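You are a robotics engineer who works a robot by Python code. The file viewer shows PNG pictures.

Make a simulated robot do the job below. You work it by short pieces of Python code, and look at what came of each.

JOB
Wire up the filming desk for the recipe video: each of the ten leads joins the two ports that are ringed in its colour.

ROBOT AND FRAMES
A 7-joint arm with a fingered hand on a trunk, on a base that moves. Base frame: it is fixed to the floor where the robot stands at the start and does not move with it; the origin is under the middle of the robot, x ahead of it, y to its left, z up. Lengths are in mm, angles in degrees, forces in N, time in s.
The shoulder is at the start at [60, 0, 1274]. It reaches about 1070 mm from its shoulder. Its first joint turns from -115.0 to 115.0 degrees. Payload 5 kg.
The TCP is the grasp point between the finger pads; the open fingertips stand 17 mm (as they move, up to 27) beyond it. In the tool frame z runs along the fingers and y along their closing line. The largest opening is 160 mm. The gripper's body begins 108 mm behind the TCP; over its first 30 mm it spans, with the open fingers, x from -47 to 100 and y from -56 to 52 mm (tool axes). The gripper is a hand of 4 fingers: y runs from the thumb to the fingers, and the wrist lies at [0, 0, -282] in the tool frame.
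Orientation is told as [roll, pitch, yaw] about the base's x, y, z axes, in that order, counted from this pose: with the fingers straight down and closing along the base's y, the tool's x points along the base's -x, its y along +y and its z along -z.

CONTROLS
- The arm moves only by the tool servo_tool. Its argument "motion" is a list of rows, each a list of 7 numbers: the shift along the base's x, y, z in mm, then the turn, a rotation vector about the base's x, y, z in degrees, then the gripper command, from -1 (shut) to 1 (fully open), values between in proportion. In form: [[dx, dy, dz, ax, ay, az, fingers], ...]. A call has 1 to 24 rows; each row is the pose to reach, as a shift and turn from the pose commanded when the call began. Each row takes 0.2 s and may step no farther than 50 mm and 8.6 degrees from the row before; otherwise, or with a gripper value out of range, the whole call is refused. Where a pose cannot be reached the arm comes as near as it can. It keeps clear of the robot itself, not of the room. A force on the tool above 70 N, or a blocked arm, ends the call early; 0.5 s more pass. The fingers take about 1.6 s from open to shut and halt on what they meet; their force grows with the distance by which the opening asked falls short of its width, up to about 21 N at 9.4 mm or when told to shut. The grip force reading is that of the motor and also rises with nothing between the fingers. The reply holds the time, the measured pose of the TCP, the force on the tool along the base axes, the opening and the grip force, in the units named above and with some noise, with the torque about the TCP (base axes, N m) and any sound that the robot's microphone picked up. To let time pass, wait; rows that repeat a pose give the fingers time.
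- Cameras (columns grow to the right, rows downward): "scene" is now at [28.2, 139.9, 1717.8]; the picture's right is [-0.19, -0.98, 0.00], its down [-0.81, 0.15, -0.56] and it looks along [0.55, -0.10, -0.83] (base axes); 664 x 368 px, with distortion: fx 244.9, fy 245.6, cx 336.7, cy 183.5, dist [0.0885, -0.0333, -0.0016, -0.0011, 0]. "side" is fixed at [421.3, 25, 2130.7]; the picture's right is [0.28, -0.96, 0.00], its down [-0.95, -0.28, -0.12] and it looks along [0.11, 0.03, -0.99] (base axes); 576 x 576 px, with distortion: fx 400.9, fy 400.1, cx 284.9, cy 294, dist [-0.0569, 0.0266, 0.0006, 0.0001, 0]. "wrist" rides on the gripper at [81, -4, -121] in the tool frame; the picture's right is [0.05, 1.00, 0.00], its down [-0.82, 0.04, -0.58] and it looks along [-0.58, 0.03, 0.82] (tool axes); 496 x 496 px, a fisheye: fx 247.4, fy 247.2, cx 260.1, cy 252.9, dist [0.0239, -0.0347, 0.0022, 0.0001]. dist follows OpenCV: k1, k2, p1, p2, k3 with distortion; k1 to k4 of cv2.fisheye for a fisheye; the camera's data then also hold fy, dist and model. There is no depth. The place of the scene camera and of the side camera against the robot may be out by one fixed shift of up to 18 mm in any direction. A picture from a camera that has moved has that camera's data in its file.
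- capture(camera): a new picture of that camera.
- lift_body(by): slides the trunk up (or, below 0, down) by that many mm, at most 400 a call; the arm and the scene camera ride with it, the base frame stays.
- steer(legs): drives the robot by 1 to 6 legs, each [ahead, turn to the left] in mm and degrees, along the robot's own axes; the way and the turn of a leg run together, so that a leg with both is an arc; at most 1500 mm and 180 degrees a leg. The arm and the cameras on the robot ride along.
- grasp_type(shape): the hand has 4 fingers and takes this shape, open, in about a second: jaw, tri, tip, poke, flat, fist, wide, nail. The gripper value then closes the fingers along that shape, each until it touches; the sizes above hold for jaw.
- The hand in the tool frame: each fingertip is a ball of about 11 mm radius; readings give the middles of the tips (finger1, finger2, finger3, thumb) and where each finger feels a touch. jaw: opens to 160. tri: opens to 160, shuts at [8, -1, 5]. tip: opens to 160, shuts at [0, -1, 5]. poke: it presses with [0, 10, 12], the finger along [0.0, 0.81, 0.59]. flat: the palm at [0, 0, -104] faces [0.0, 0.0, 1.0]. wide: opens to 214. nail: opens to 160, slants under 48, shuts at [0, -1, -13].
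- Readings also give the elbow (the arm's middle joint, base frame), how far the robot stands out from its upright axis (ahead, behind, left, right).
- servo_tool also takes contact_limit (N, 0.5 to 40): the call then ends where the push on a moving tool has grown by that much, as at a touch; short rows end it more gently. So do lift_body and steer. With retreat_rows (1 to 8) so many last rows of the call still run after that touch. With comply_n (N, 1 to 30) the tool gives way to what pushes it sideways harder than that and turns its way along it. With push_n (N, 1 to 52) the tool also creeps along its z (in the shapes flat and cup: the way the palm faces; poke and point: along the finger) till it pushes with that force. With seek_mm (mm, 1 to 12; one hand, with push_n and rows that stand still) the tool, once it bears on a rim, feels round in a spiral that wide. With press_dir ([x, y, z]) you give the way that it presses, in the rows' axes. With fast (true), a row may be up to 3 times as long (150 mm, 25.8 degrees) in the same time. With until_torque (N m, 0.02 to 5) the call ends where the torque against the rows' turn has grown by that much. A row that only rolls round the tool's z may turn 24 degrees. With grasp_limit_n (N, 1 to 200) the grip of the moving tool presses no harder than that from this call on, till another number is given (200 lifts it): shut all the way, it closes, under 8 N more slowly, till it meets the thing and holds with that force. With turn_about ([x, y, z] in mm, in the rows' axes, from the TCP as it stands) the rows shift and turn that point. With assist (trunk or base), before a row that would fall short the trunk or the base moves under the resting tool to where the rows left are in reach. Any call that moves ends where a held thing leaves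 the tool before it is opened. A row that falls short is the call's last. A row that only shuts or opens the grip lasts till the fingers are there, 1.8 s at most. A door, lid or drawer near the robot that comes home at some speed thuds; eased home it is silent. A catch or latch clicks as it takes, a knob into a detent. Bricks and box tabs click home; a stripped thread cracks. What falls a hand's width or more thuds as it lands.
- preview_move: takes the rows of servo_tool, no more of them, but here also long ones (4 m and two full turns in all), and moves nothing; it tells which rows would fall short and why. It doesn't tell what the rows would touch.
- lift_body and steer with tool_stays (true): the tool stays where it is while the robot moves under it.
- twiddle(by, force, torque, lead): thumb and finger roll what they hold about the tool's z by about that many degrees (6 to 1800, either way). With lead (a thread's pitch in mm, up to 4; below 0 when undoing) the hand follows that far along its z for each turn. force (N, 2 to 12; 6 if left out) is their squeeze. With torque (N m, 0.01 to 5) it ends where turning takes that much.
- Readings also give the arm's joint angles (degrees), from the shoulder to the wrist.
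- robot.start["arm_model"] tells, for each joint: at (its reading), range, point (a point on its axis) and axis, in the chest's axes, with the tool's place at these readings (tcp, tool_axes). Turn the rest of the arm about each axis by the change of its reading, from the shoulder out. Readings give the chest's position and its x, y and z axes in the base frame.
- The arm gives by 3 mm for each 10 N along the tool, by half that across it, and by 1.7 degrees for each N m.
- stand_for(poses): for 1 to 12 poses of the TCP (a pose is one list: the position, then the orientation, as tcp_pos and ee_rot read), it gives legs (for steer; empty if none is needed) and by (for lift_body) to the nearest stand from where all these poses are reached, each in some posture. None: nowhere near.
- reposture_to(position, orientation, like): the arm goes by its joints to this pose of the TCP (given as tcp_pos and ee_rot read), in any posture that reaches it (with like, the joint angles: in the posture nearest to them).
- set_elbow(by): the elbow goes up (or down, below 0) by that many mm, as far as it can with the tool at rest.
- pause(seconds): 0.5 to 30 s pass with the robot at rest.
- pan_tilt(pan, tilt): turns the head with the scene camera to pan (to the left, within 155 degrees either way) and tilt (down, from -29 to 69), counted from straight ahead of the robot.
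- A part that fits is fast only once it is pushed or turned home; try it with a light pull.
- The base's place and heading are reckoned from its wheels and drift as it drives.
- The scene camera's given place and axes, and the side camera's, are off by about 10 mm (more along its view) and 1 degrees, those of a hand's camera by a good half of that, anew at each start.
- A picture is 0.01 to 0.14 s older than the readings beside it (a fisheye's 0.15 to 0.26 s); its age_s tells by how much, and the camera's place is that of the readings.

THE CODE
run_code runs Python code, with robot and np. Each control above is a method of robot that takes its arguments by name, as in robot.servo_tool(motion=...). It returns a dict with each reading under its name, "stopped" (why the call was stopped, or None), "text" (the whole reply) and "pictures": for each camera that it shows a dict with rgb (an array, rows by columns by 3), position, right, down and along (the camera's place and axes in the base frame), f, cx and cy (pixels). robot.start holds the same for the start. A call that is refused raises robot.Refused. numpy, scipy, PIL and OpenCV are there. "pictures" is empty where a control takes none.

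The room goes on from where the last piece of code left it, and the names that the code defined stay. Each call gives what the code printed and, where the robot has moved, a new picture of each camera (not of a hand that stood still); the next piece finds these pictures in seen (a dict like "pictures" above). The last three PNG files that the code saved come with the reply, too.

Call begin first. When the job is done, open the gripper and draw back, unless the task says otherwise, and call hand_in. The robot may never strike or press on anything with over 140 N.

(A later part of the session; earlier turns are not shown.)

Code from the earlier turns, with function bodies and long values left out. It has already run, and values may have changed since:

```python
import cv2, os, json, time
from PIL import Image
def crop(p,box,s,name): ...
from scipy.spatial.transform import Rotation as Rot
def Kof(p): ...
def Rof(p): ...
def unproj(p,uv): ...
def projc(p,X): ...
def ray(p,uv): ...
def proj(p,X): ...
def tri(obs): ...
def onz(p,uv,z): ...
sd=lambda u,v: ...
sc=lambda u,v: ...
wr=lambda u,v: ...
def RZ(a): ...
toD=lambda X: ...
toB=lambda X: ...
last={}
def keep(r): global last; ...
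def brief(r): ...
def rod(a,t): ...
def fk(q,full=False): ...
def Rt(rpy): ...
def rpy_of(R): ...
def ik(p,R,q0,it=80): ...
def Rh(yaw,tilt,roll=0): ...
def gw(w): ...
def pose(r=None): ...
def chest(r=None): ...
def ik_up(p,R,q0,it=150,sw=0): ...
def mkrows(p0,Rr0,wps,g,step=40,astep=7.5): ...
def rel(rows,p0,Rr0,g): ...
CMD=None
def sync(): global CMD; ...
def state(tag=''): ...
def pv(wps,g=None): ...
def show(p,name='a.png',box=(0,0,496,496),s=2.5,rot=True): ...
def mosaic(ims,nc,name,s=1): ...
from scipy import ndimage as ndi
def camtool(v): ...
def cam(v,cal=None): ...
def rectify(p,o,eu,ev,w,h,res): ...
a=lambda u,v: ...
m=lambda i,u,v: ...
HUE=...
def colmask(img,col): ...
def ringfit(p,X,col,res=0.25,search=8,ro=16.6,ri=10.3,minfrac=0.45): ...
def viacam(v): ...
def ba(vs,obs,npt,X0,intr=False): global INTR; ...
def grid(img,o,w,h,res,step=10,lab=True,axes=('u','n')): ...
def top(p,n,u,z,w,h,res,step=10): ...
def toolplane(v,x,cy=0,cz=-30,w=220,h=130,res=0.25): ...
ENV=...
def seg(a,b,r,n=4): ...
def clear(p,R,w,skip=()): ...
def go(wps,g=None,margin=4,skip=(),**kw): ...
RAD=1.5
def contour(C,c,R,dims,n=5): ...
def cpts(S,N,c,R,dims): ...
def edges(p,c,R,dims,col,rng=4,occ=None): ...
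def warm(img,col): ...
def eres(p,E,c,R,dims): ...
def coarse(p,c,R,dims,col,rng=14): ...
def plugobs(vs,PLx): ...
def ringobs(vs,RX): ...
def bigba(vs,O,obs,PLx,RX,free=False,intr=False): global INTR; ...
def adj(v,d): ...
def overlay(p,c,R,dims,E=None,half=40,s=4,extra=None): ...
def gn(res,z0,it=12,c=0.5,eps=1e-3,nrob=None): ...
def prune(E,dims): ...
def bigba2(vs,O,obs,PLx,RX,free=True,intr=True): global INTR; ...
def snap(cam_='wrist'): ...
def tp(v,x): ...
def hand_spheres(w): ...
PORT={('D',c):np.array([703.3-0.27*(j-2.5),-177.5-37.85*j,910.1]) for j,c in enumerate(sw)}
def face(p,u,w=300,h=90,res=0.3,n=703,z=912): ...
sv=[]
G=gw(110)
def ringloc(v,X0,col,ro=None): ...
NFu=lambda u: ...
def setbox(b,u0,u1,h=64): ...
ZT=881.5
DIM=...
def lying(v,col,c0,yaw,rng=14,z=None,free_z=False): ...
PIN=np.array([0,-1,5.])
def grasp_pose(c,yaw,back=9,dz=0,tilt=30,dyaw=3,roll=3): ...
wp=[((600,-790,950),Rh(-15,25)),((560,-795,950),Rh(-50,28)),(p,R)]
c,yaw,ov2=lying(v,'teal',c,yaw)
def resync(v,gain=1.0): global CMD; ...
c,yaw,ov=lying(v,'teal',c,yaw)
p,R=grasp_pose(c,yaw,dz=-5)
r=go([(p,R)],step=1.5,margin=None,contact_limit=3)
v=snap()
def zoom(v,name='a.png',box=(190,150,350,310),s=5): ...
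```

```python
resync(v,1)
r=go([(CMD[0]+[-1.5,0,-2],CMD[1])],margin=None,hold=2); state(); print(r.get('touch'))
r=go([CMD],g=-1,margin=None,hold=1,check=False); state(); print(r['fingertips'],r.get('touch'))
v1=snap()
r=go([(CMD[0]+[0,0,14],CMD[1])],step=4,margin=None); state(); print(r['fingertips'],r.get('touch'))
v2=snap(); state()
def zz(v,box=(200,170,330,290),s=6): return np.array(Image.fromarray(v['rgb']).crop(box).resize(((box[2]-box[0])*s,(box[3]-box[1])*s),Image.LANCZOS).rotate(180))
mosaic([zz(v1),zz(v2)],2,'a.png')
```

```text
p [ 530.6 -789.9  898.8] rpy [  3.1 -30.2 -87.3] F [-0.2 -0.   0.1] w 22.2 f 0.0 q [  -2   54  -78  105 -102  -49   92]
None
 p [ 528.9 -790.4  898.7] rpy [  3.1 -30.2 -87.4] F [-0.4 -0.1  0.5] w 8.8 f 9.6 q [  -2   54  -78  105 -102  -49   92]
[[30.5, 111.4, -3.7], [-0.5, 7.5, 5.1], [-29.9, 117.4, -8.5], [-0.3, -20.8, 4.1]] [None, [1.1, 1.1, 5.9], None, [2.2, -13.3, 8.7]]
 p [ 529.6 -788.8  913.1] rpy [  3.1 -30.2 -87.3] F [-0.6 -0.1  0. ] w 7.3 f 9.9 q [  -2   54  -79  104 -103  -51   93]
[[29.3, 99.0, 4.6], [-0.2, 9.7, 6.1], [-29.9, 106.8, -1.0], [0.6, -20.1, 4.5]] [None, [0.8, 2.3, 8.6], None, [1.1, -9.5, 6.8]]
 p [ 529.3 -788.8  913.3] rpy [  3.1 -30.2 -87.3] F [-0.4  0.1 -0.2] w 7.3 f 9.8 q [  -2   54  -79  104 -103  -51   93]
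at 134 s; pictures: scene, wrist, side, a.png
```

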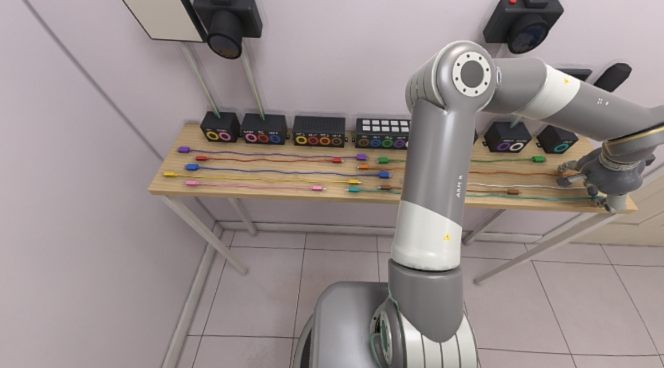

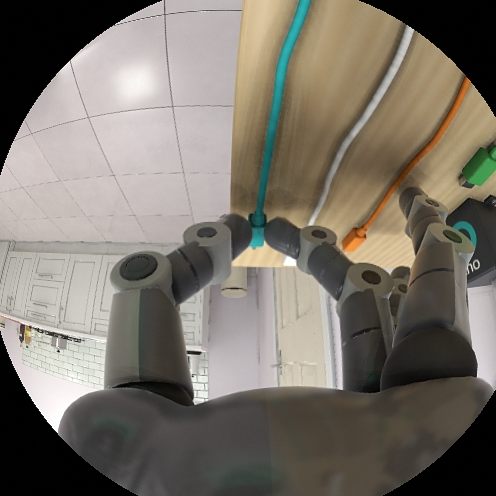

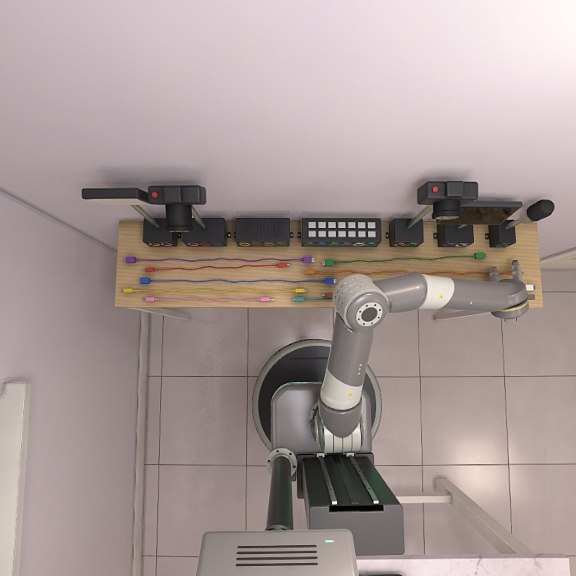

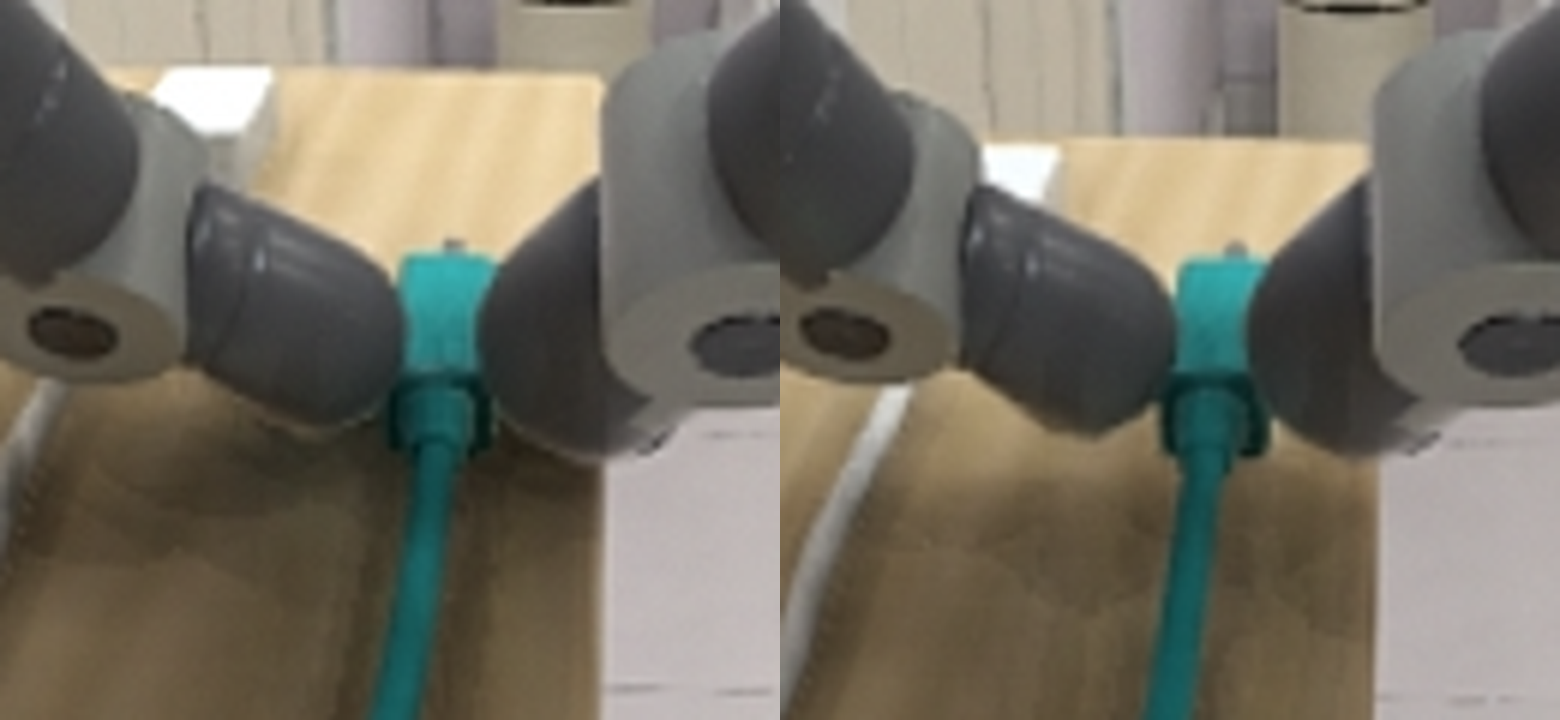

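```python
for i in range(3):
    r=keep(robot.pause(seconds=1.5)); print(r['grip_width'],r['finger_force'],r['fingertips'],r.get('touch'))
print(r['text'])
```

```text
7.3 9.3 [[30.4, 95.2, 3.9], [-0.2, 9.7, 6.1], [-29.9, 106.8, -1.0], [0.6, -20.1, 4.5]] [None, [0.5, 1.8, 7.9], None, [1.0, -9.6, 7.4]]
7.3 9.4 [[30.4, 95.2, 3.9], [-0.2, 9.7, 6.1], [-29.9, 106.8, -1.0], [0.6, -20.1, 4.5]] [None, [1.1, 2.4, 8.9], None, [1.3, -10.1, 7.7]]
7.3 9.5 [[30.4, 95.2, 3.9], [-0.2, 9.7, 6.1], [-29.9, 106.8, -1.0], [0.6, -20.1, 4.5]] [None, [0.8, 1.7, 7.8], None, [0.8, -10.4, 6.3]]
clock: 138.4
tcp_pos: [727.9, -610.3, 913.3]
ee_rot: [3.1, -30.2, -71.1]
wrist_force: [-0.1, -0.3, 0.7]
mean force: [0.08, 0.09, 0.05]
moment: [-0.01, 0.01, -0.02]
grip_width: 7.3
finger_force: 9.5
shape: tip
fingertips: [[30.4, 95.2, 3.9], [-0.2, 9.7, 6.1], [-29.9, 106.8, -1.0], [0.6, -20.1, 4.5]]
touch: [-, [0.8, 1.7, 7.8], -, [0.8, -10.4, 6.3]]
joint angles: [-2.5, 53.5, -79.3, 104.4, -102.7, -50.7, 92.9]
elbow: [546.4, -116.2, 1250.7]
trunk travel left (down, up): [-635.0, 355.0]
robot x, y, heading: [179.4, -202.6, 16.8]
stands out: [532.0, 302.0, 345.0, 585.0]
chest position: [177.1, -201.9, 1025.7]
chest axes: [[0.9574, 0.2886, -0.0001], [-0.2886, 0.9574, 0.0001], [0.0001, 0.0, 1.0]]
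head pan, tilt: [0.0, 55.1]
at 138 s; pictures: scene, wrist, side
```

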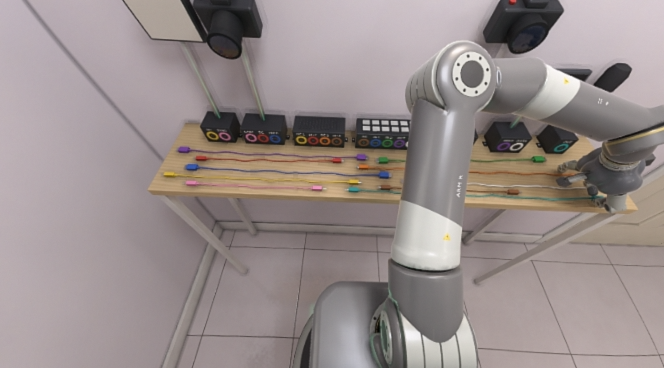

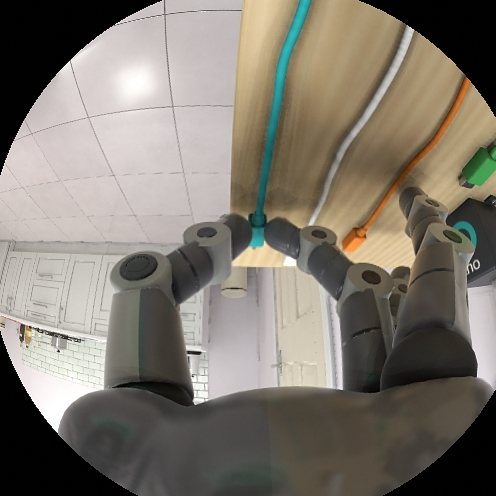

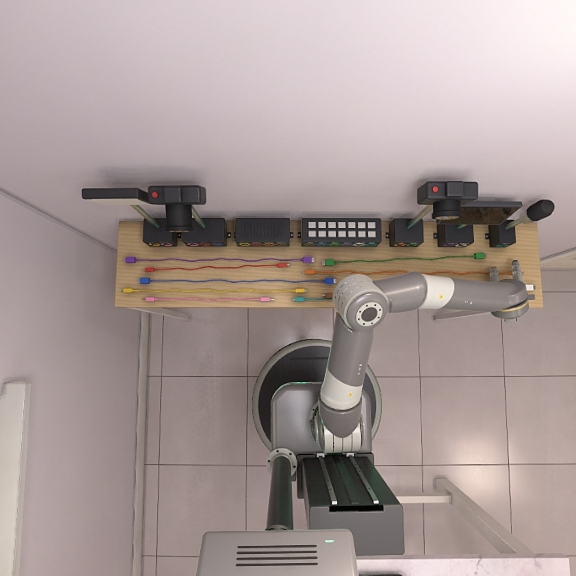

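```python
TIP={'teal':(12,3.5,3.5),'pink':(12,3.5,3.5),'orange':(9,5.5,5.5),'brown':(9,5.5,5.5),'red':(9,5.5,5.5),'yellow':(9,5.5,5.5),'green':(9,14,4.5),'blue':(9,14,4.5),'purple':(9,14,4.5),'white':(10,12,4.5)}
def hueok(px,col):
    h=cv2.cvtColor(np.clip(px,0,255).astype(np.uint8).reshape(-1,1,3),cv2.COLOR_RGB2HSV).reshape(-1,3).astype(int); H,S,V=h.T
    if col=='white': return (S<60)&(V>90)
    lo,hi=HUE[col]; ok=((H>=lo-2)&(H<=hi+2))|((H+180>=lo-2)&(H+180<=hi+2))
    return ok&(S>{'pink':55,'yellow':140,'orange':150}.get(col,95))&(V>25)
def boxedges(C,c,R,d):
    "visible box edges: unit coords, normal, kind (0 outline, 1 crease)"
    e=R.T@(C-c); h=np.array(d)/2; out=[]
    for ax in range(3):
        a,b=[k for k in range(3) if k!=ax]
        for sa in(-1,1):
            for sb in(-1,1):
                va=sa*e[a]>h[a]-RAD*0.0; vb=sb*e[b]>h[b]-RAD*0.0
                if not(va or vb): continue
                for t in np.linspace(-1,1,max(3,int(d[ax]/0.9))):
                    s=np.zeros(3);s[ax]=t;s[a]=sa;s[b]=sb; P=s*(h-RAD); n45=np.zeros(3);n45[a]=sa*.7071;n45[b]=sb*.7071
                    nn=np.cross(np.eye(3)[ax],P-e);nn/=np.linalg.norm(nn)
                    if va and vb: out.append((*s,*n45,*nn,1))
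                    else:
                        if nn@n45<0: nn=-nn
                        out.append((*s,*nn,*nn,0))
    return np.array(out)
def raydist(C,X,P):
    D=X-C; L=np.linalg.norm(D,axis=1); D=D/L[:,None]; t=np.clip(((P-C)*D).sum(1),0,L+3)
    return np.linalg.norm(C+D*t[:,None]-P,axis=1)
def held_edges(v,c,R,col,rng):
    d=DIM[col]; C=v['position']; B=boxedges(C,c,R,d); S,N,Dn,kind=B[:,:3],B[:,3:6],B[:,6:9],B[:,9]; X=cpts(S,N,c,R,d); ok=np.ones(len(X),bool)
    for t,r_ in zip(v['tips'][[1,3]],(11.3,13.0)): ok&=raydist(C,X,v['tcp']+v['R']@t)>r_
    for s in np.arange(0,26,1.5): ok&=raydist(C,X,c+R@[-d[0]/2-s,0,0])>(4.0 if s<8 else 3.0)
    S,N,Dn,kind,X=S[ok],N[ok],Dn[ok],kind[ok],X[ok]
    uv=proj(v,X); nv=proj(v,X+0.5*Dn@R.T)-uv; nv/=np.linalg.norm(nv,axis=1)[:,None]
    F=v['rgb'].astype(np.float32); s=np.arange(-rng-2,rng+2.01,0.25); keepi=[];off=[]
    for k in range(len(uv)):
        P=uv[k]+nv[k]*s[:,None]; pr=np.stack([ndi.map_coordinates(F[...,ch],[P[:,1],P[:,0]],order=1) for ch in range(3)],1)
        g=np.linalg.norm(np.sqrt(pr[6:]+5)-np.sqrt(pr[:-6]+5),axis=1); g=np.r_[0,0,0,g,0,0,0]; hk=hueok(pr,col); best=None
        for i in range(8,len(s)-8):
            if g[i]>=g[i-1] and g[i]>g[i+1] and g[i]>0.9 and hk[i-6] and (hk[i+7]==bool(kind[k]) or col in('white','brown')):
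                sc_=g[i]*np.exp(-(s[i]/(rng+1))**2)
                if best is None or sc_>best[0]: best=(sc_,s[i]+0.25*0.5*(g[i-1]-g[i+1])/(g[i-1]-2*g[i]+g[i+1]-1e-9))
        if best: keepi.append(k);off.append(best[1])
    k=np.array(keepi,int); return dict(S=S[k],N=N[k],uv=uv[k]+nv[k]*np.array(off)[:,None],nv=nv[k],all=uv)
def held(v,col,ct,Rt_,sig=(1.5,2.5,1.2,6,6,6),show_=True):
    "ct,Rt_: prior plug pose in the tool frame; the prior pivots about the pinch"
    d=DIM[col]; mid=(v['tips'][1]+v['tips'][3])/2+[0,1,0]; Rw=v['R']@Rt_
    def P(z):
        dR=Rot.from_rotvec(Rt_@np.radians(z[3:])).as_matrix(); ct2=mid+dR@(ct-mid)+Rt_@z[:3]; return ct2,dR@Rt_
    def W(z):
        a,b=P(z); return v['tcp']+v['R']@a,v['R']@b
    z=np.zeros(6)
    for rng in(5,3,2,1.5):
        E=held_edges(v,*W(z),col,rng); n=len(E['S'])
        z=gn(lambda z_:np.r_[eres(v,E,*W(z_),d),z_/np.array(sig)],z,nrob=n,it=6).x
    c,R=W(z); e=eres(v,E,c,R,d); ct2,R2=P(z); ang=Rot.from_matrix(R).as_euler('xyz',degrees=True)
    if show_: print(col,'held: d',z.round(1),'n',n,'/',len(E['all']),'med',round(np.median(np.abs(e)),2),'c',c.round(1),'rpy',ang.round(1),'pinch in plug',(R2.T@(mid-ct2)).round(1))
    return ct2,R2,drawheld(v,col,c,R,E)
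def tippts(col,c,R):
    d=DIM[col];L,w,h=TIP[col]; return c+np.array([[d[0]/2+L,a*w/2,h/2] for a in np.linspace(-1,1,5)])@R.T
def drawheld(v,col,c,R,E=None,half=36,s=9,more=None):
    u=np.round(proj(v,c+R@[4,0,0])[0]).astype(int); x0,y0=u-half
    im=cv2.resize(v['rgb'][y0:y0+2*half,x0:x0+2*half],None,fx=s,fy=s,interpolation=cv2.INTER_CUBIC)
    im=(255*(im/255.)**0.75).astype(np.uint8)
    f=lambda uv:tuple(np.round((uv-[x0,y0]+.5)*s-.5).astype(int).tolist())
    B=boxedges(v['position'],c,R,DIM[col])
    for uv in proj(v,cpts(B[:,:3],B[:,3:6],c,R,DIM[col])): cv2.circle(im,f(uv),1,(255,255,255) if col!='white' else (0,0,255),-1)
    if E:
        for uv in E['uv']: cv2.circle(im,f(uv),2,(255,0,0) if col not in('red','pink','orange') else (0,0,255),-1)
    for uv in proj(v,tippts(col,c,R)): cv2.circle(im,f(uv),2,(255,255,0),-1)
    if more is not None:
        for uv in proj(v,more): cv2.circle(im,f(uv),2,(0,255,0),-1)
    return np.ascontiguousarray(im[::-1,::-1])
def prior_from_pick(vg,c,yaw,vh):
    "plug lay at c,yaw when the hand closed (view vg); centre it between the tips now"
    Rp=vg['R'].T@RZ(yaw); ct=vg['R'].T@(c-vg['tcp']); mid=(vh['tips'][1]+vh['tips'][3])/2+[0,1,0]
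    return ct+Rp[:,1]*((mid-ct)@Rp[:,1]),Rp
v2=snap()
ct,Rp=prior_from_pick(v1,np.array([531.6,-801.6,886.2]),-90,v2)
a=held(v1,'teal',*prior_from_pick(v1,np.array([531.6,-801.6,886.2]),-90,v1))
ct,Rp,im=held(v2,'teal',ct,Rp)
mosaic([a[2],im],2,'a.png')
```

```text
teal held: d [ 0.7  2.2  0.6 -2.1 -0.2 -3.4] n 41 / 49 med 0.18 c [ 524.7 -802.3  886.8] rpy [ -2.1  -0.2 -93.4] pinch in plug [-9.7 -2.2  7.8]
teal held: d [ 0.5  0.4  0.7 -1.   1.8  2.3] n 34 / 48 med 0.06 c [ 525.5 -800.8  900.8] rpy [ -0.9   1.8 -87.8] pinch in plug [-9.8 -0.4  6.9]
at 139 s; pictures: scene, wrist, side, a.png
```

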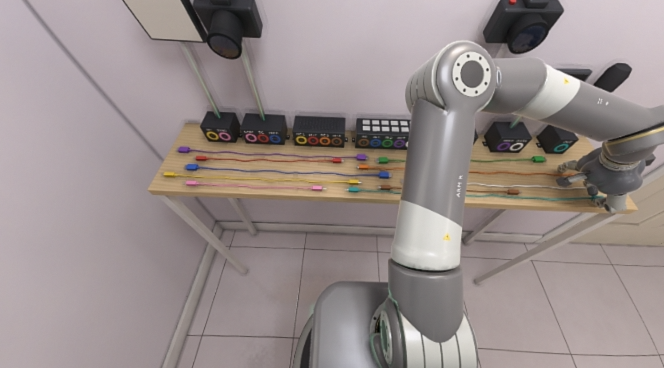

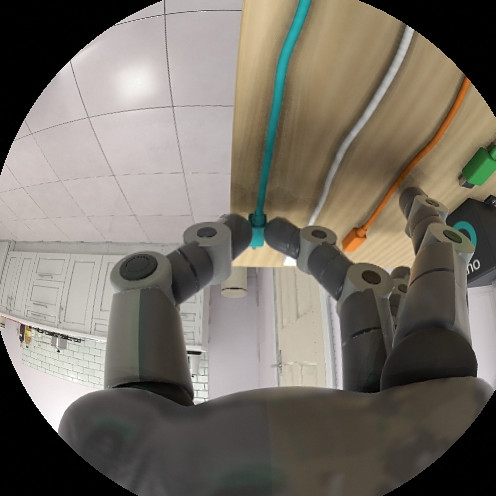

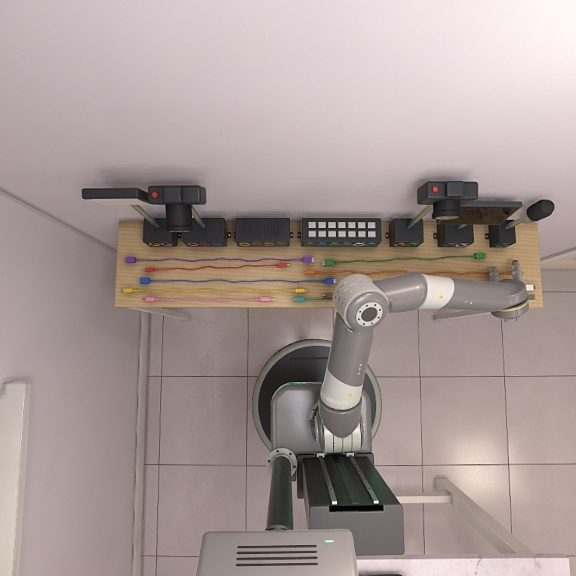

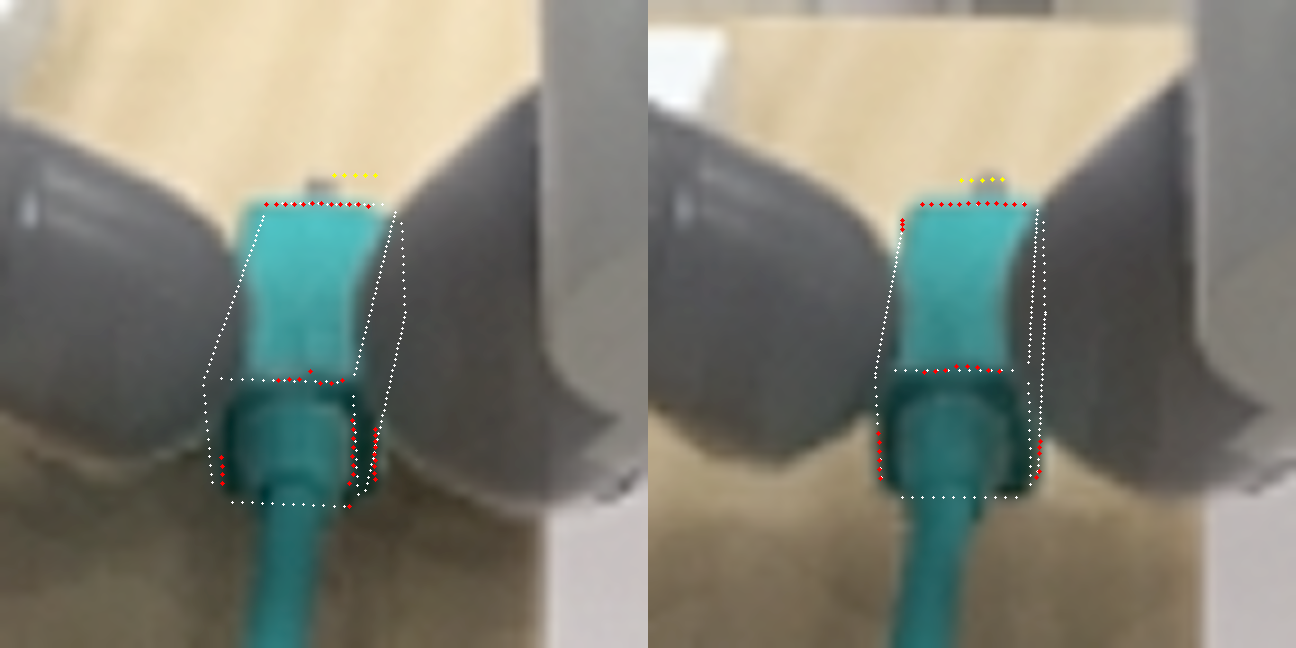

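```python
_be=boxedges
def boxedges(C,c,R,d):
    B=_be(C,c,R,d); k=(B[:,9]==0)|((B[:,0]==-1)&(B[:,2]==1)&(np.abs(B[:,4])<1e-6)); return B[k]
def hand_spheres(w,tips=None):
    h=max(w,0)/2; S={}
    if tips is None and last['finger_force']>2 and w<25: tips=np.array(last['fingertips'])
    t2=(0,h+10,6) if tips is None else tips[1]; tt=(0,-h-12,4) if tips is None else tips[3]
    t2=np.array(t2,float);tt=np.array(tt,float)
    S['f2']=seg(t2,t2+[0,20,-18],10.5)+seg(t2+[0,20,-18],(0,h*.6+49,-49),11.5)+seg((0,h*.6+49,-49),(0,36,-108),14)
    S['th']=seg(tt,tt+[0,-11,-20],12)+seg(tt+[0,-11,-20],(0,-h*.6-54,-48),14)+seg((0,-h*.6-54,-48),(0,-35,-108),16)
    for nm,x,i in (('f1',30,0),('f3',-30,2)):
        t=np.array((x,124,-14) if tips is None else tips[i],float); b=np.array((x,36,-108.)); d=t-b; n=np.array([0,d[2],-d[1]])/np.linalg.norm(d)
        a1=b+0.8*d+3*n; a2=b+0.48*d+8*n
        S[nm]=seg(t,a1,10.5)+seg(a1,a2,12)+seg(a2,b,14)
    S['palm']=[(x,y,z,25) for x in(-25,0,25) for y in(-32,0,32) for z in(-128,-150)]
    S['cam']=[(82,-4,-124,22),(65,-4,-140,15)]
    S['wrist']=seg((0,0,-170),(0,0,-230),45,2)+seg((0,0,-240),(0,0,-290),62,2)
    return {k:np.array(v,float) for k,v in S.items()}
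FYAW=-0.35; FN=RZ(FYAW)[:,0]
def hand_for(col,ct,Rp,port,gap,dyaw=0,dpitch=0,droll=0):
    "hand pose that puts the plug's tip gap mm before the port"
    Rw=RZ(FYAW+dyaw)@Rot.from_euler('y',dpitch,degrees=True).as_matrix()@Rot.from_euler('x',droll,degrees=True).as_matrix()
    R=Rw@Rp.T; tip=ct+Rp@[DIM[col][0]/2+TIP[col][0],0,0]
    return port-gap*FN-R@tip,R
key=('G','teal')
for gap in(20,0,-12):
    p,R=hand_for('teal',ct,Rp,PORT[key],gap); print(gap,p,rpy_of(R),clear(p,R,7,skip=('table',)))
p,R=hand_for('teal',ct,Rp,PORT[key],20)
wp=[(CMD[0]+[10,5,20],CMD[1]),((590,-770,940),Rh(-45,30,3)),(p+[-10,0,12],R),(p,R)]
print(pv(wp))
go(wp,step=20,astep=5,margin=2); state(); v=snap()
ct,Rp,im=held(v,'teal',ct,Rp); f=ringloc(v,PORT[key],'teal'); print(f)
mosaic([im,zz(v,(205,200,313,308),6)],2,'a.png')
```

```text
20 [ 641.67 -778.51  921.43] [  4.15 -31.86  -0.55] (27.2, 'f3', 'F')
0 [ 661.67 -778.63  921.43] [  4.15 -31.86  -0.55] (7.2, 'f3', 'F')
-12 [ 673.67 -778.71  921.43] [  4.15 -31.86  -0.55] (-4.8, 'f3', 'F')
(15, 'every row is in reach')
STOP stopped in row 12: the held thing left the tool; the commanded pose is now the measured one []
 p [ 583.3 -772.4  937.7] rpy [  3.1 -30.1 -50.3] F [-0.1  0.7 -0.4] w 0.1 f 0.1 q [  6  41 -69 102 -96 -55  52]
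numpy/_core/fromnumeric.py:3860: RuntimeWarning: Mean of empty slice.
  return _methods._mean(a, axis=axis, dtype=dtype,
numpy/_core/_methods.py:144: RuntimeWarning: invalid value encountered in scalar divide
  ret = ret.dtype.type(ret / rcount)
teal held: d [0. 0. 0. 0. 0. 0.] n 0 / 1 med nan c [ 588.9 -784.3  925.2] rpy [ -0.9   1.8 -50.6] pinch in plug [-10.3   1.9   7.1]
None
at 142 s; pictures: scene, wrist, side, a.png
```

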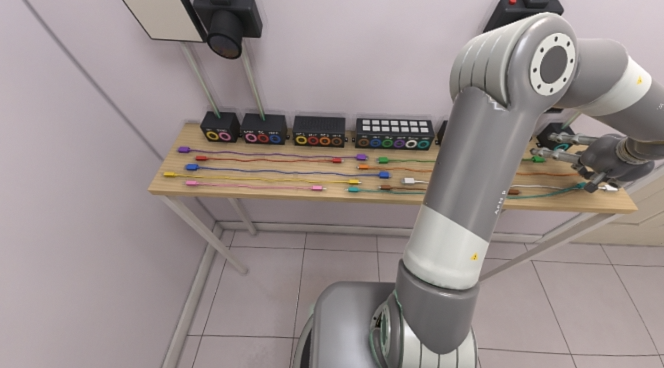

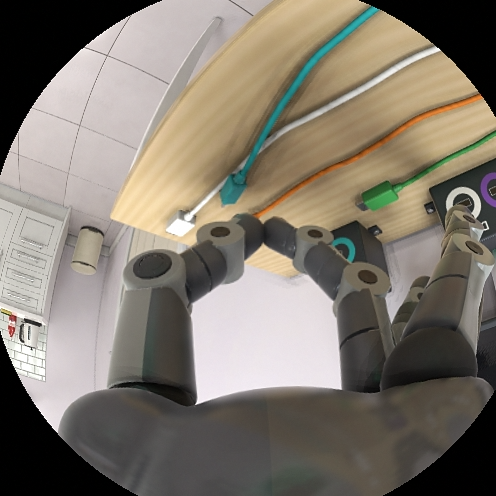

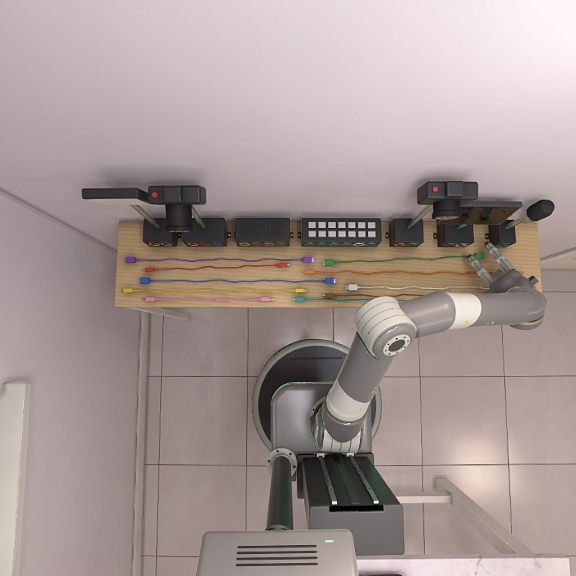

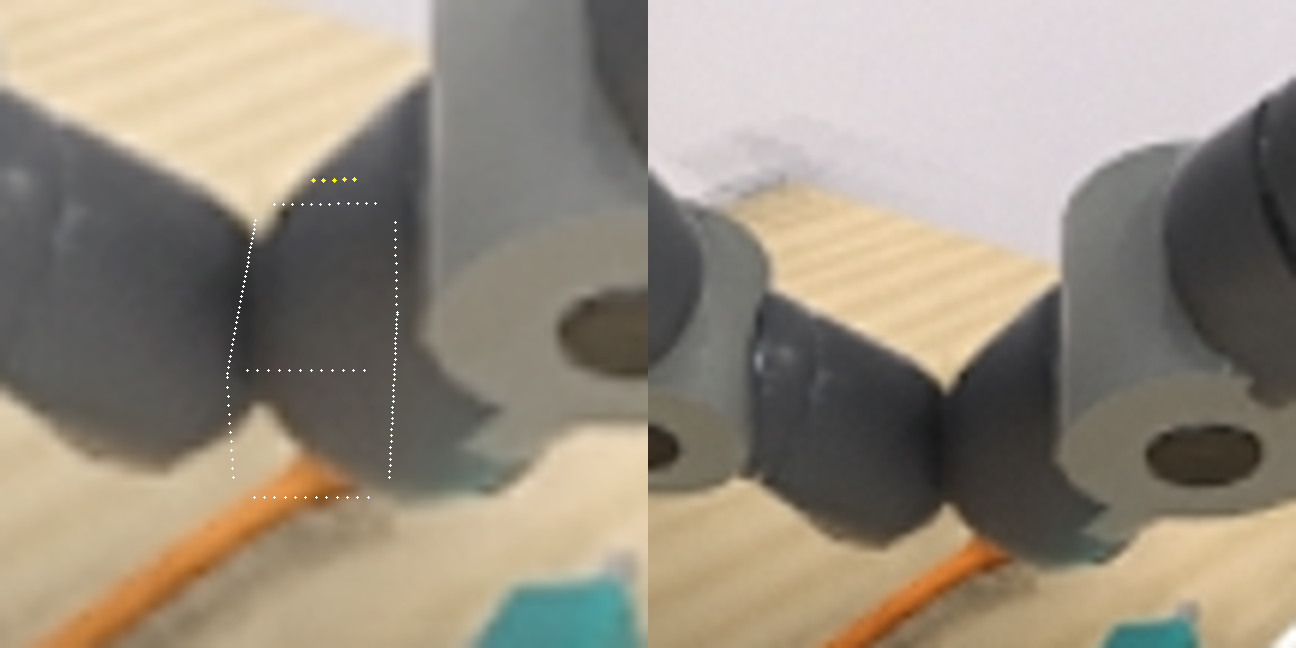

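```python
print(last['text'].split('\n')[0:3])
go([((590,-780,945),Rh(-20,5))],g=gw(90)); state(); v=snap()
mosaic([top(v,590,-770,886,260,200,0.25)],1,'a.png')
```

```text
['clock: 142.1', 'tcp_pos: [775.2, -579.3, 937.8]', 'ee_rot: [3.1, -30.1, -34.1]']
 p [ 589.5 -779.9  945.2] rpy [  0.   -4.9 -20.1] F [ 0.4  0.1 -0.3] w 90.6 f 0.1 q [  24   50  -58   69 -107  -94   61]
at 144 s; pictures: scene, wrist, side, a.png
```

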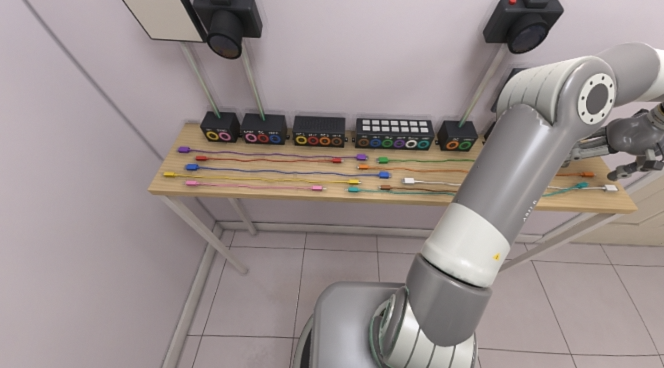

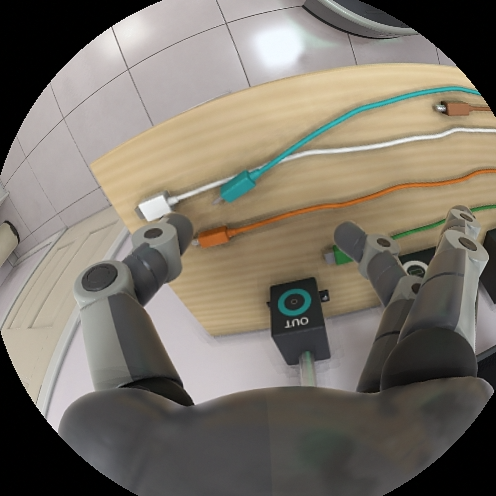

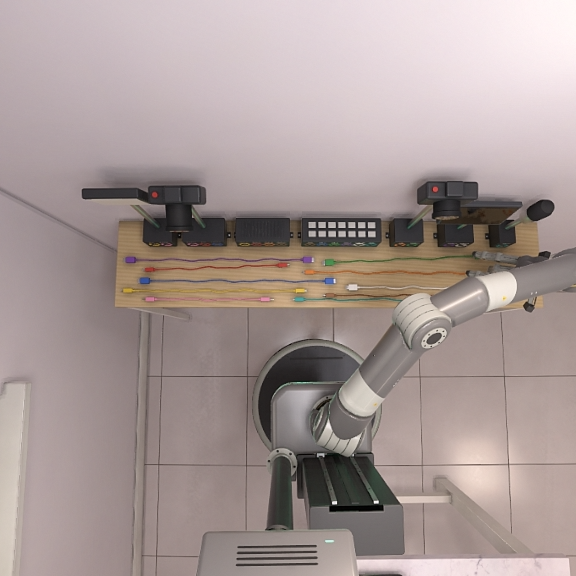

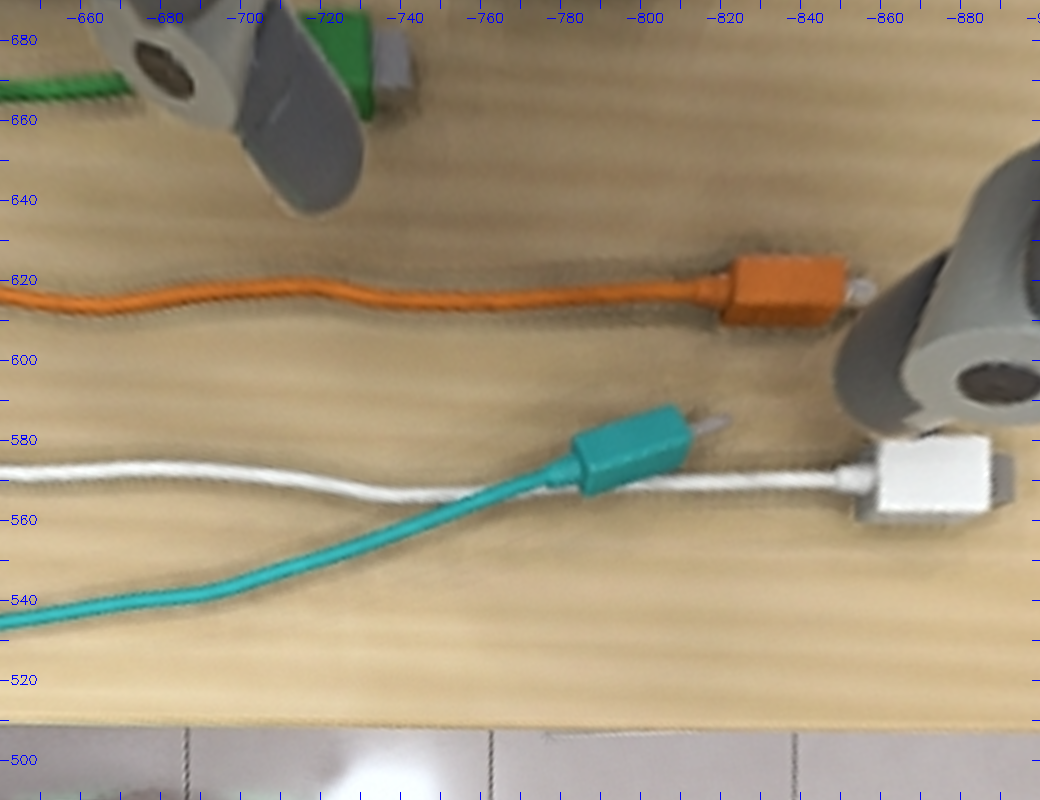

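```python
vteal=v; resync(v)
ENV['table']=([511,-912,855],[810,460,880.5]); ZT=880.5
keep(robot.grasp_type(shape='nail'))
go([((530,-812,905),Rh(30,0))],g=gw(12),hold=2,margin=0); v=snap(); resync(v); print(v['tips'])
ims=[zz(v,(170,190,370,300),4)]
def touchinfo(r):
    p,R=pose(r)
    for nm,t,c in zip(('f1','f2','f3','th'),r.get('touch') or [None]*4,r['fingertips']):
        if t is not None: print('  ',nm,'at',t,'rel',(np.array(t)-c).round(1),'world',(p+R@t).round(1))
for roll in (0,-8,8):
    go([((530,-812,890),Rh(30,0,roll))],margin=None)
    r=go([((530,-812,870),Rh(30,0,roll))],step=1.5,margin=None,contact_limit=3,quiet=True); state(f'roll {roll}'); touchinfo(r)
    r=go([(CMD[0]+[0,0,-1.5],CMD[1])],margin=None,hold=2); state(); touchinfo(r)
    if roll==0: ims.append(zz(snap(),(170,190,370,300),4))
go([((530,-812,910),Rh(30,0))],margin=None)
mosaic(ims,2,'a.png')
```

```text
[[ 30.  124.8 -14.8]
 [  0.5  15.8 -12.1]
 [-30.  125.7 -14.8]
 [  0.1 -25.4 -13. ]]
roll 0 p [ 528.5 -813.2  878.5] rpy [ 0.2  0.  29.9] F [-0.3  0.1  2.2] w 12.1 f 0.0 q [  30   55  -54   70 -111  -90    6]
   f2 at [0.4, 15.3, -2.1] rel [ 0.9 -0.5  9.7] world [ 520.5 -800.1  880.7]
   th at [0.4, -19.0, -1.5] rel [ 0.  -0.2 12.7] world [ 537.6 -829.9  879.9]
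 p [ 528.5 -813.2  878.3] rpy [ 0.1  0.  29.9] F [0.2 0.3 4.3] w 12.6 f 0.1 q [  30   55  -54   70 -111  -90    5]
   f2 at [-0.1, 16.2, -1.6] rel [ 0.4  0.4 10.2] world [ 520.5 -799.1  879.9]
   th at [0.3, -19.4, -2.2] rel [-0.1 -0.6 12. ] world [ 537.9 -830.2  880.5]
roll -8 p [ 530.5 -810.9  880.7] rpy [-8.  -0.2 30. ] F [-0.4  0.   0.1] w 12.3 f 0.1 q [  24   51  -58   81 -111  -77   -4]
   f2 at [-0.2, 18.3, -0.7] rel [ 0.5  1.1 11.5] world [ 521.6 -795.   878.8]
 p [ 530.7 -810.7  880.8] rpy [-8.  -0.2 30. ] F [-0.2  1.   3.8] w 12.4 f 0.1 q [  24   51  -58   81 -111  -77   -4]
   f2 at [-0.1, 18.1, -2.0] rel [0.4 2.8 9.3] world [ 521.7 -794.9  880.3]
roll 8 p [ 531.1 -812.4  882. ] rpy [ 7.6  0.3 29.9] F [-0.3 -0.3  1.3] w 11.6 f 0.0 q [  37   58  -49   58 -109 -104   17]
   th at [0.5, -20.2, -2.0] rel [ 0.1 -1.4 12.2] world [ 540.8 -830.2  881.3]
 p [ 531.  -811.9  881.9] rpy [ 7.5  0.3 29.9] F [-0.1 -0.7  2.5] w 11.5 f 0.0 q [  37   58  -49   58 -109 -104   16]
   th at [0.2, -20.4, -2.1] rel [-0.2 -1.6 12.1] world [ 541.1 -829.7  881.3]
at 162 s; pictures: scene, wrist, side, a.png
```

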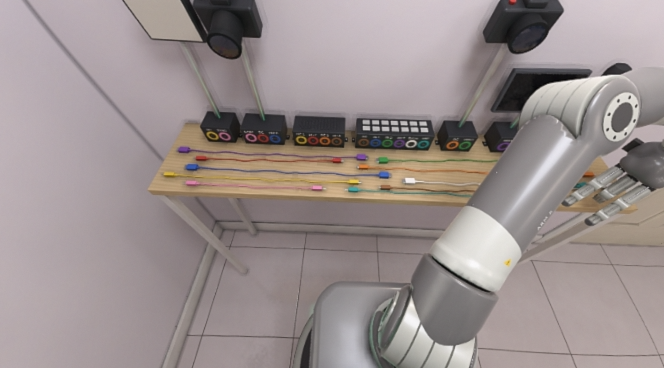

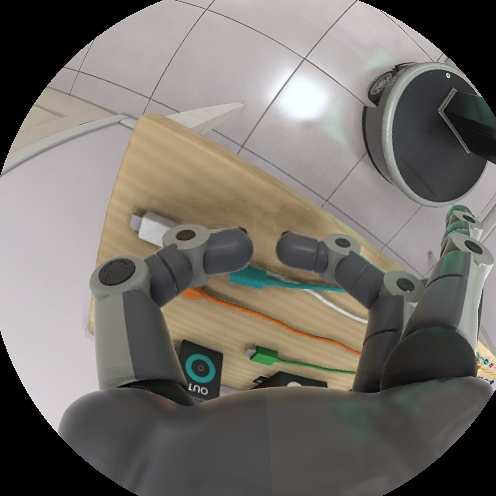

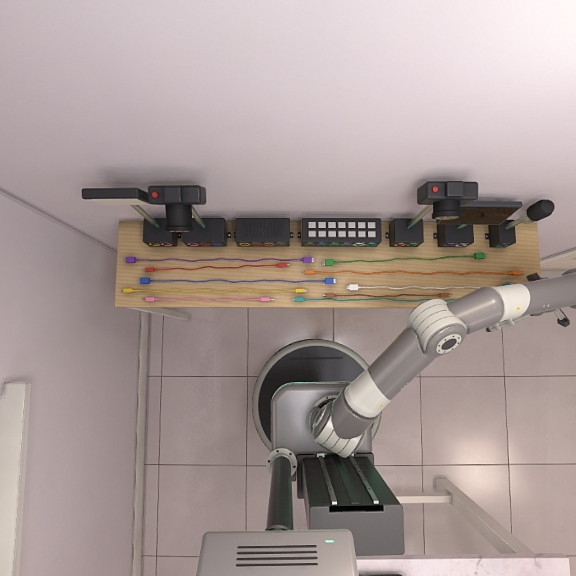

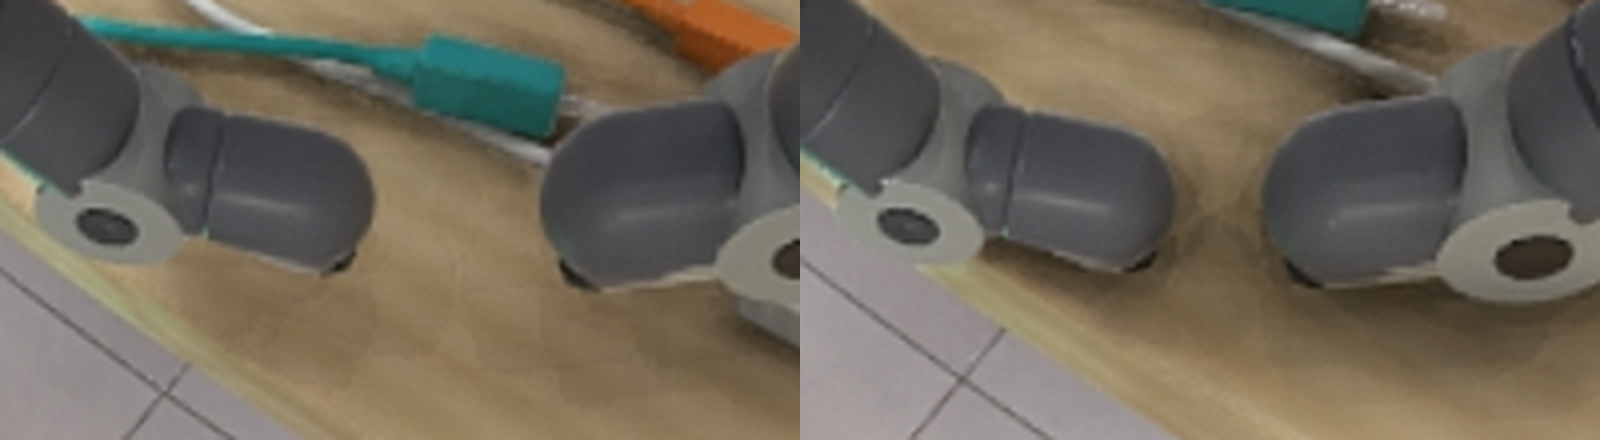

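```python
SHAPE='nail'
def shape(s):
    global SHAPE,G
    keep(robot.grasp_type(shape=s)); SHAPE=s; G=1.0
def hand_spheres(w,tips=None):
    h=max(w,0)/2; S={}; nail=(SHAPE=='nail' and w<55)
    if tips is None and last['finger_force']>2 and w<25: tips=np.array(last['fingertips'])
    t2=np.array(((0,h+10,-12) if nail else (0,h+10,6)) if tips is None else tips[1],float); tt=np.array(((0,-h-12.2,-13.5) if nail else (0,-h-12.2,4)) if tips is None else tips[3],float)
    d2=t2+([0,26,-7.6] if nail else [0,20,-18]); dt=tt+([0,-22,-6.3] if nail else [0,-11,-20])
    p2=np.array((0,h*.6+(60 if nail else 49),-53 if nail else -49)); pt=np.array((0,-h*.6-(62 if nail else 54),-51 if nail else -48))
    S['f2']=seg(t2,d2,10)+seg(d2,p2,11)+seg(p2,(0,36,-108),13)
    S['th']=seg(tt,dt,12.2)+seg(dt,pt,13)+seg(pt,(0,-35,-108),15)
    for nm,x,i in (('f1',30,0),('f3',-30,2)):
        t=np.array((x,124,-14.5) if tips is None else tips[i],float); b=np.array((x,36,-108.)); d=t-b; n=np.array([0,d[2],-d[1]])/np.linalg.norm(d)
        a1=b+0.8*d+3*n; a2=b+0.48*d+8*n
        S[nm]=seg(t,a1,10)+seg(a1,a2,11)+seg(a2,b,13)
    S['palm']=[(x,y,z,25) for x in(-25,0,25) for y in(-32,0,32) for z in(-128,-150)]
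    S['cam']=[(82,-4,-124,22),(65,-4,-140,15)]
    S['wrist']=seg((0,0,-170),(0,0,-230),45,2)+seg((0,0,-240),(0,0,-290),62,2)
    return {k:np.array(v,float) for k,v in S.items()}
c,yaw,ov=lying(vteal,'teal',(577,-798),-70)
go([((545,-800,935),Rh(0,5))]); shape('tip')
R=Rh(yaw,8,0); p=np.array([c[0],c[1],ZT+45])
go([((560,-800,935),Rh(-40,8)),(p,R)],g=gw(24)); state(); v=snap(); resync(v)
c,yaw,ov2=lying(v,'teal',c,yaw)
mosaic([ov,ov2],2,'a.png',1.5)
```

```text
teal lying at [ 577.6 -796.8  886. ] yaw -72.1 cover 0.89 n 46 med 0.52
Traceback (most recent call last):
  File "code36", line 25, in <module>
    go([((560,-800,935),Rh(-40,8)),(p,R)],g=gw(24)); state(); v=snap(); resync(v)
    ~~^^^^^^^^^^^^^^^^^^^^^^^^^^^^^^^^^^^^^^^^^^^^^
  File "code19", line 36, in go
    if c[0]<margin: raise RuntimeError(f'clearance {c} at {p.round(0)} {rpy_of(R).round(0)}')
                    ^^^^^^^^^^^^^^^^^^^^^^^^^^^^^^^^^^^^^^^^^^^^^^^^^^^^^^^^^^^^^^^^^^^^^^^^^
RuntimeError: clearance (1.6, 'f3', 'G') at [ 570. -798.  930.] [  0.  -8. -58.]
at 165 s; pictures: scene, wrist, side
```

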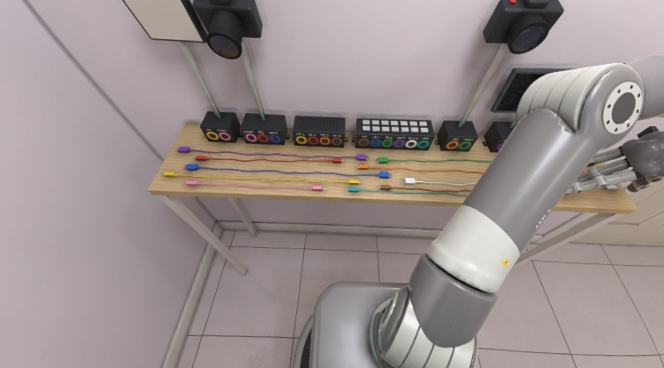

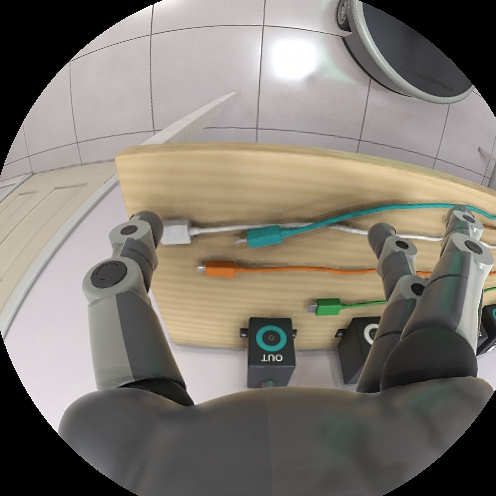

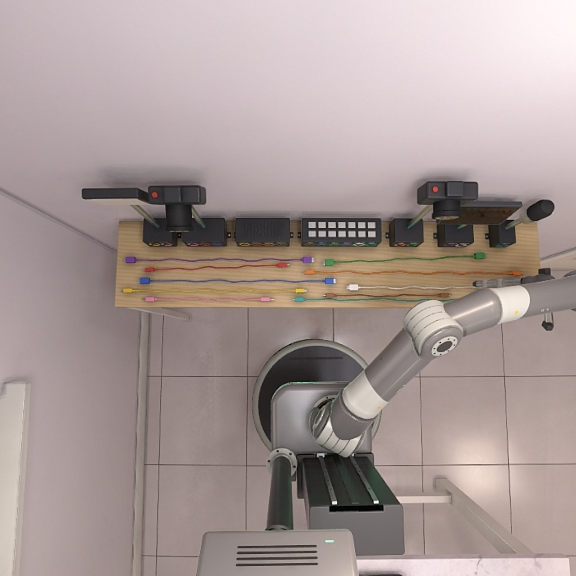

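```python
shape('nail'); NPIN=np.array([0,-1.1,-12.7])
def hover(c,hyaw,h=25,tilt=0,roll=0,off=(0,0)):
    R=Rh(hyaw,tilt,roll); m=np.array([c[0]+off[0],c[1]+off[1],ZT+11.1+h]); return m-R@NPIN,R
p,R=hover(c,yaw+180,28)
wp=[((555,-790,935),Rh(50,3)),(p+[0,0,10],R),(p,R)]; print(pv(wp))
go(wp,g=gw(26)); state(); v=snap(); resync(v)
c,yaw,ov2=lying(v,'teal',c,yaw)
mosaic([ov2],1,'a.png',1.5)
```

```text
(16, 'every row is in reach')
 p [ 575.9 -796.8  904.2] rpy [  0.4  -0.2 107.8] F [ 0.6  0.  -0.6] w 25.9 f 0.0 q [  31   52  -46   64 -117  -93  -62]
Traceback (most recent call last):
  File "code37", line 8, in <module>
    c,yaw,ov2=lying(v,'teal',c,yaw)
              ~~~~~^^^^^^^^^^^^^^^^
  File "code27", line 14, in lying
    E=edges(v,np.r_[x[:2],zc],RZ(x[2]),d,col); E=prune(E,d)
                                                 ~~~~~^^^^^
  File "code23", line 13, in prune
    S,N=E['S'],E['N']
        ~^^^^^
TypeError: 'NoneType' object is not subscriptable
at 170 s; pictures: scene, wrist, side
```

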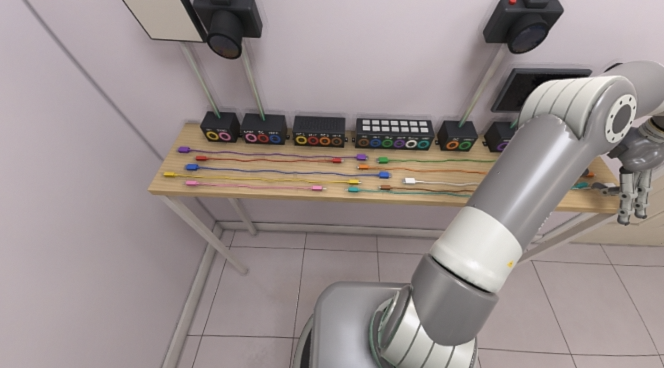

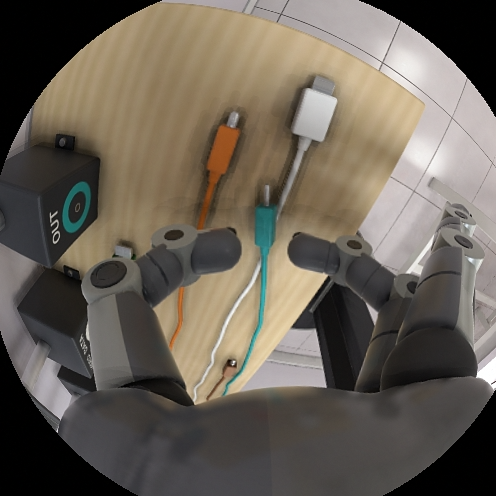

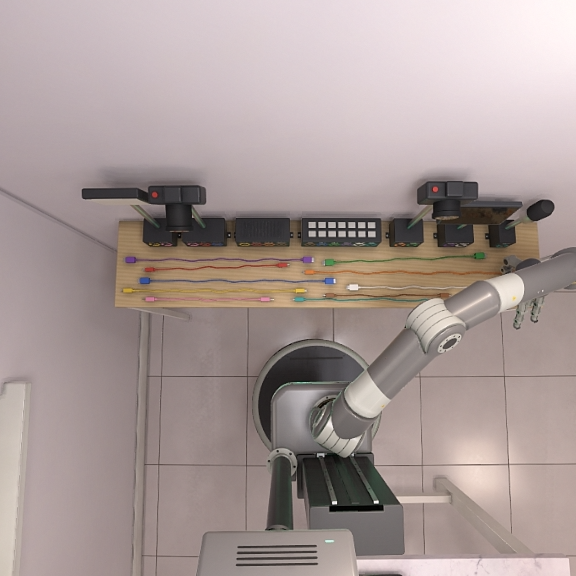

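```python
print(c,yaw,proj(v,c),v['rgb'][225,265],cv2.cvtColor(v['rgb'],cv2.COLOR_RGB2HSV)[225,265])
o=coarse(v,c,RZ(yaw),DIM['teal'],'teal'); print(o)
E=edges(v,o[0],RZ(yaw),DIM['teal'],'teal'); print(E and len(E['S']))
mosaic([overlay(v,c,RZ(yaw),DIM['teal'],E),top(v,580,-800,886,80,80,0.25)],2,'a.png',1.5)
```

```text
[ 577.63 -796.77  886.  ] -72.14343937661997 [[260.86 222.84]] [ 40 108 109] [ 90 161 109]
(array([ 574.54, -794.17,  887.98]), 0.8808664083480835)
61
at 170 s; pictures: a.png
```

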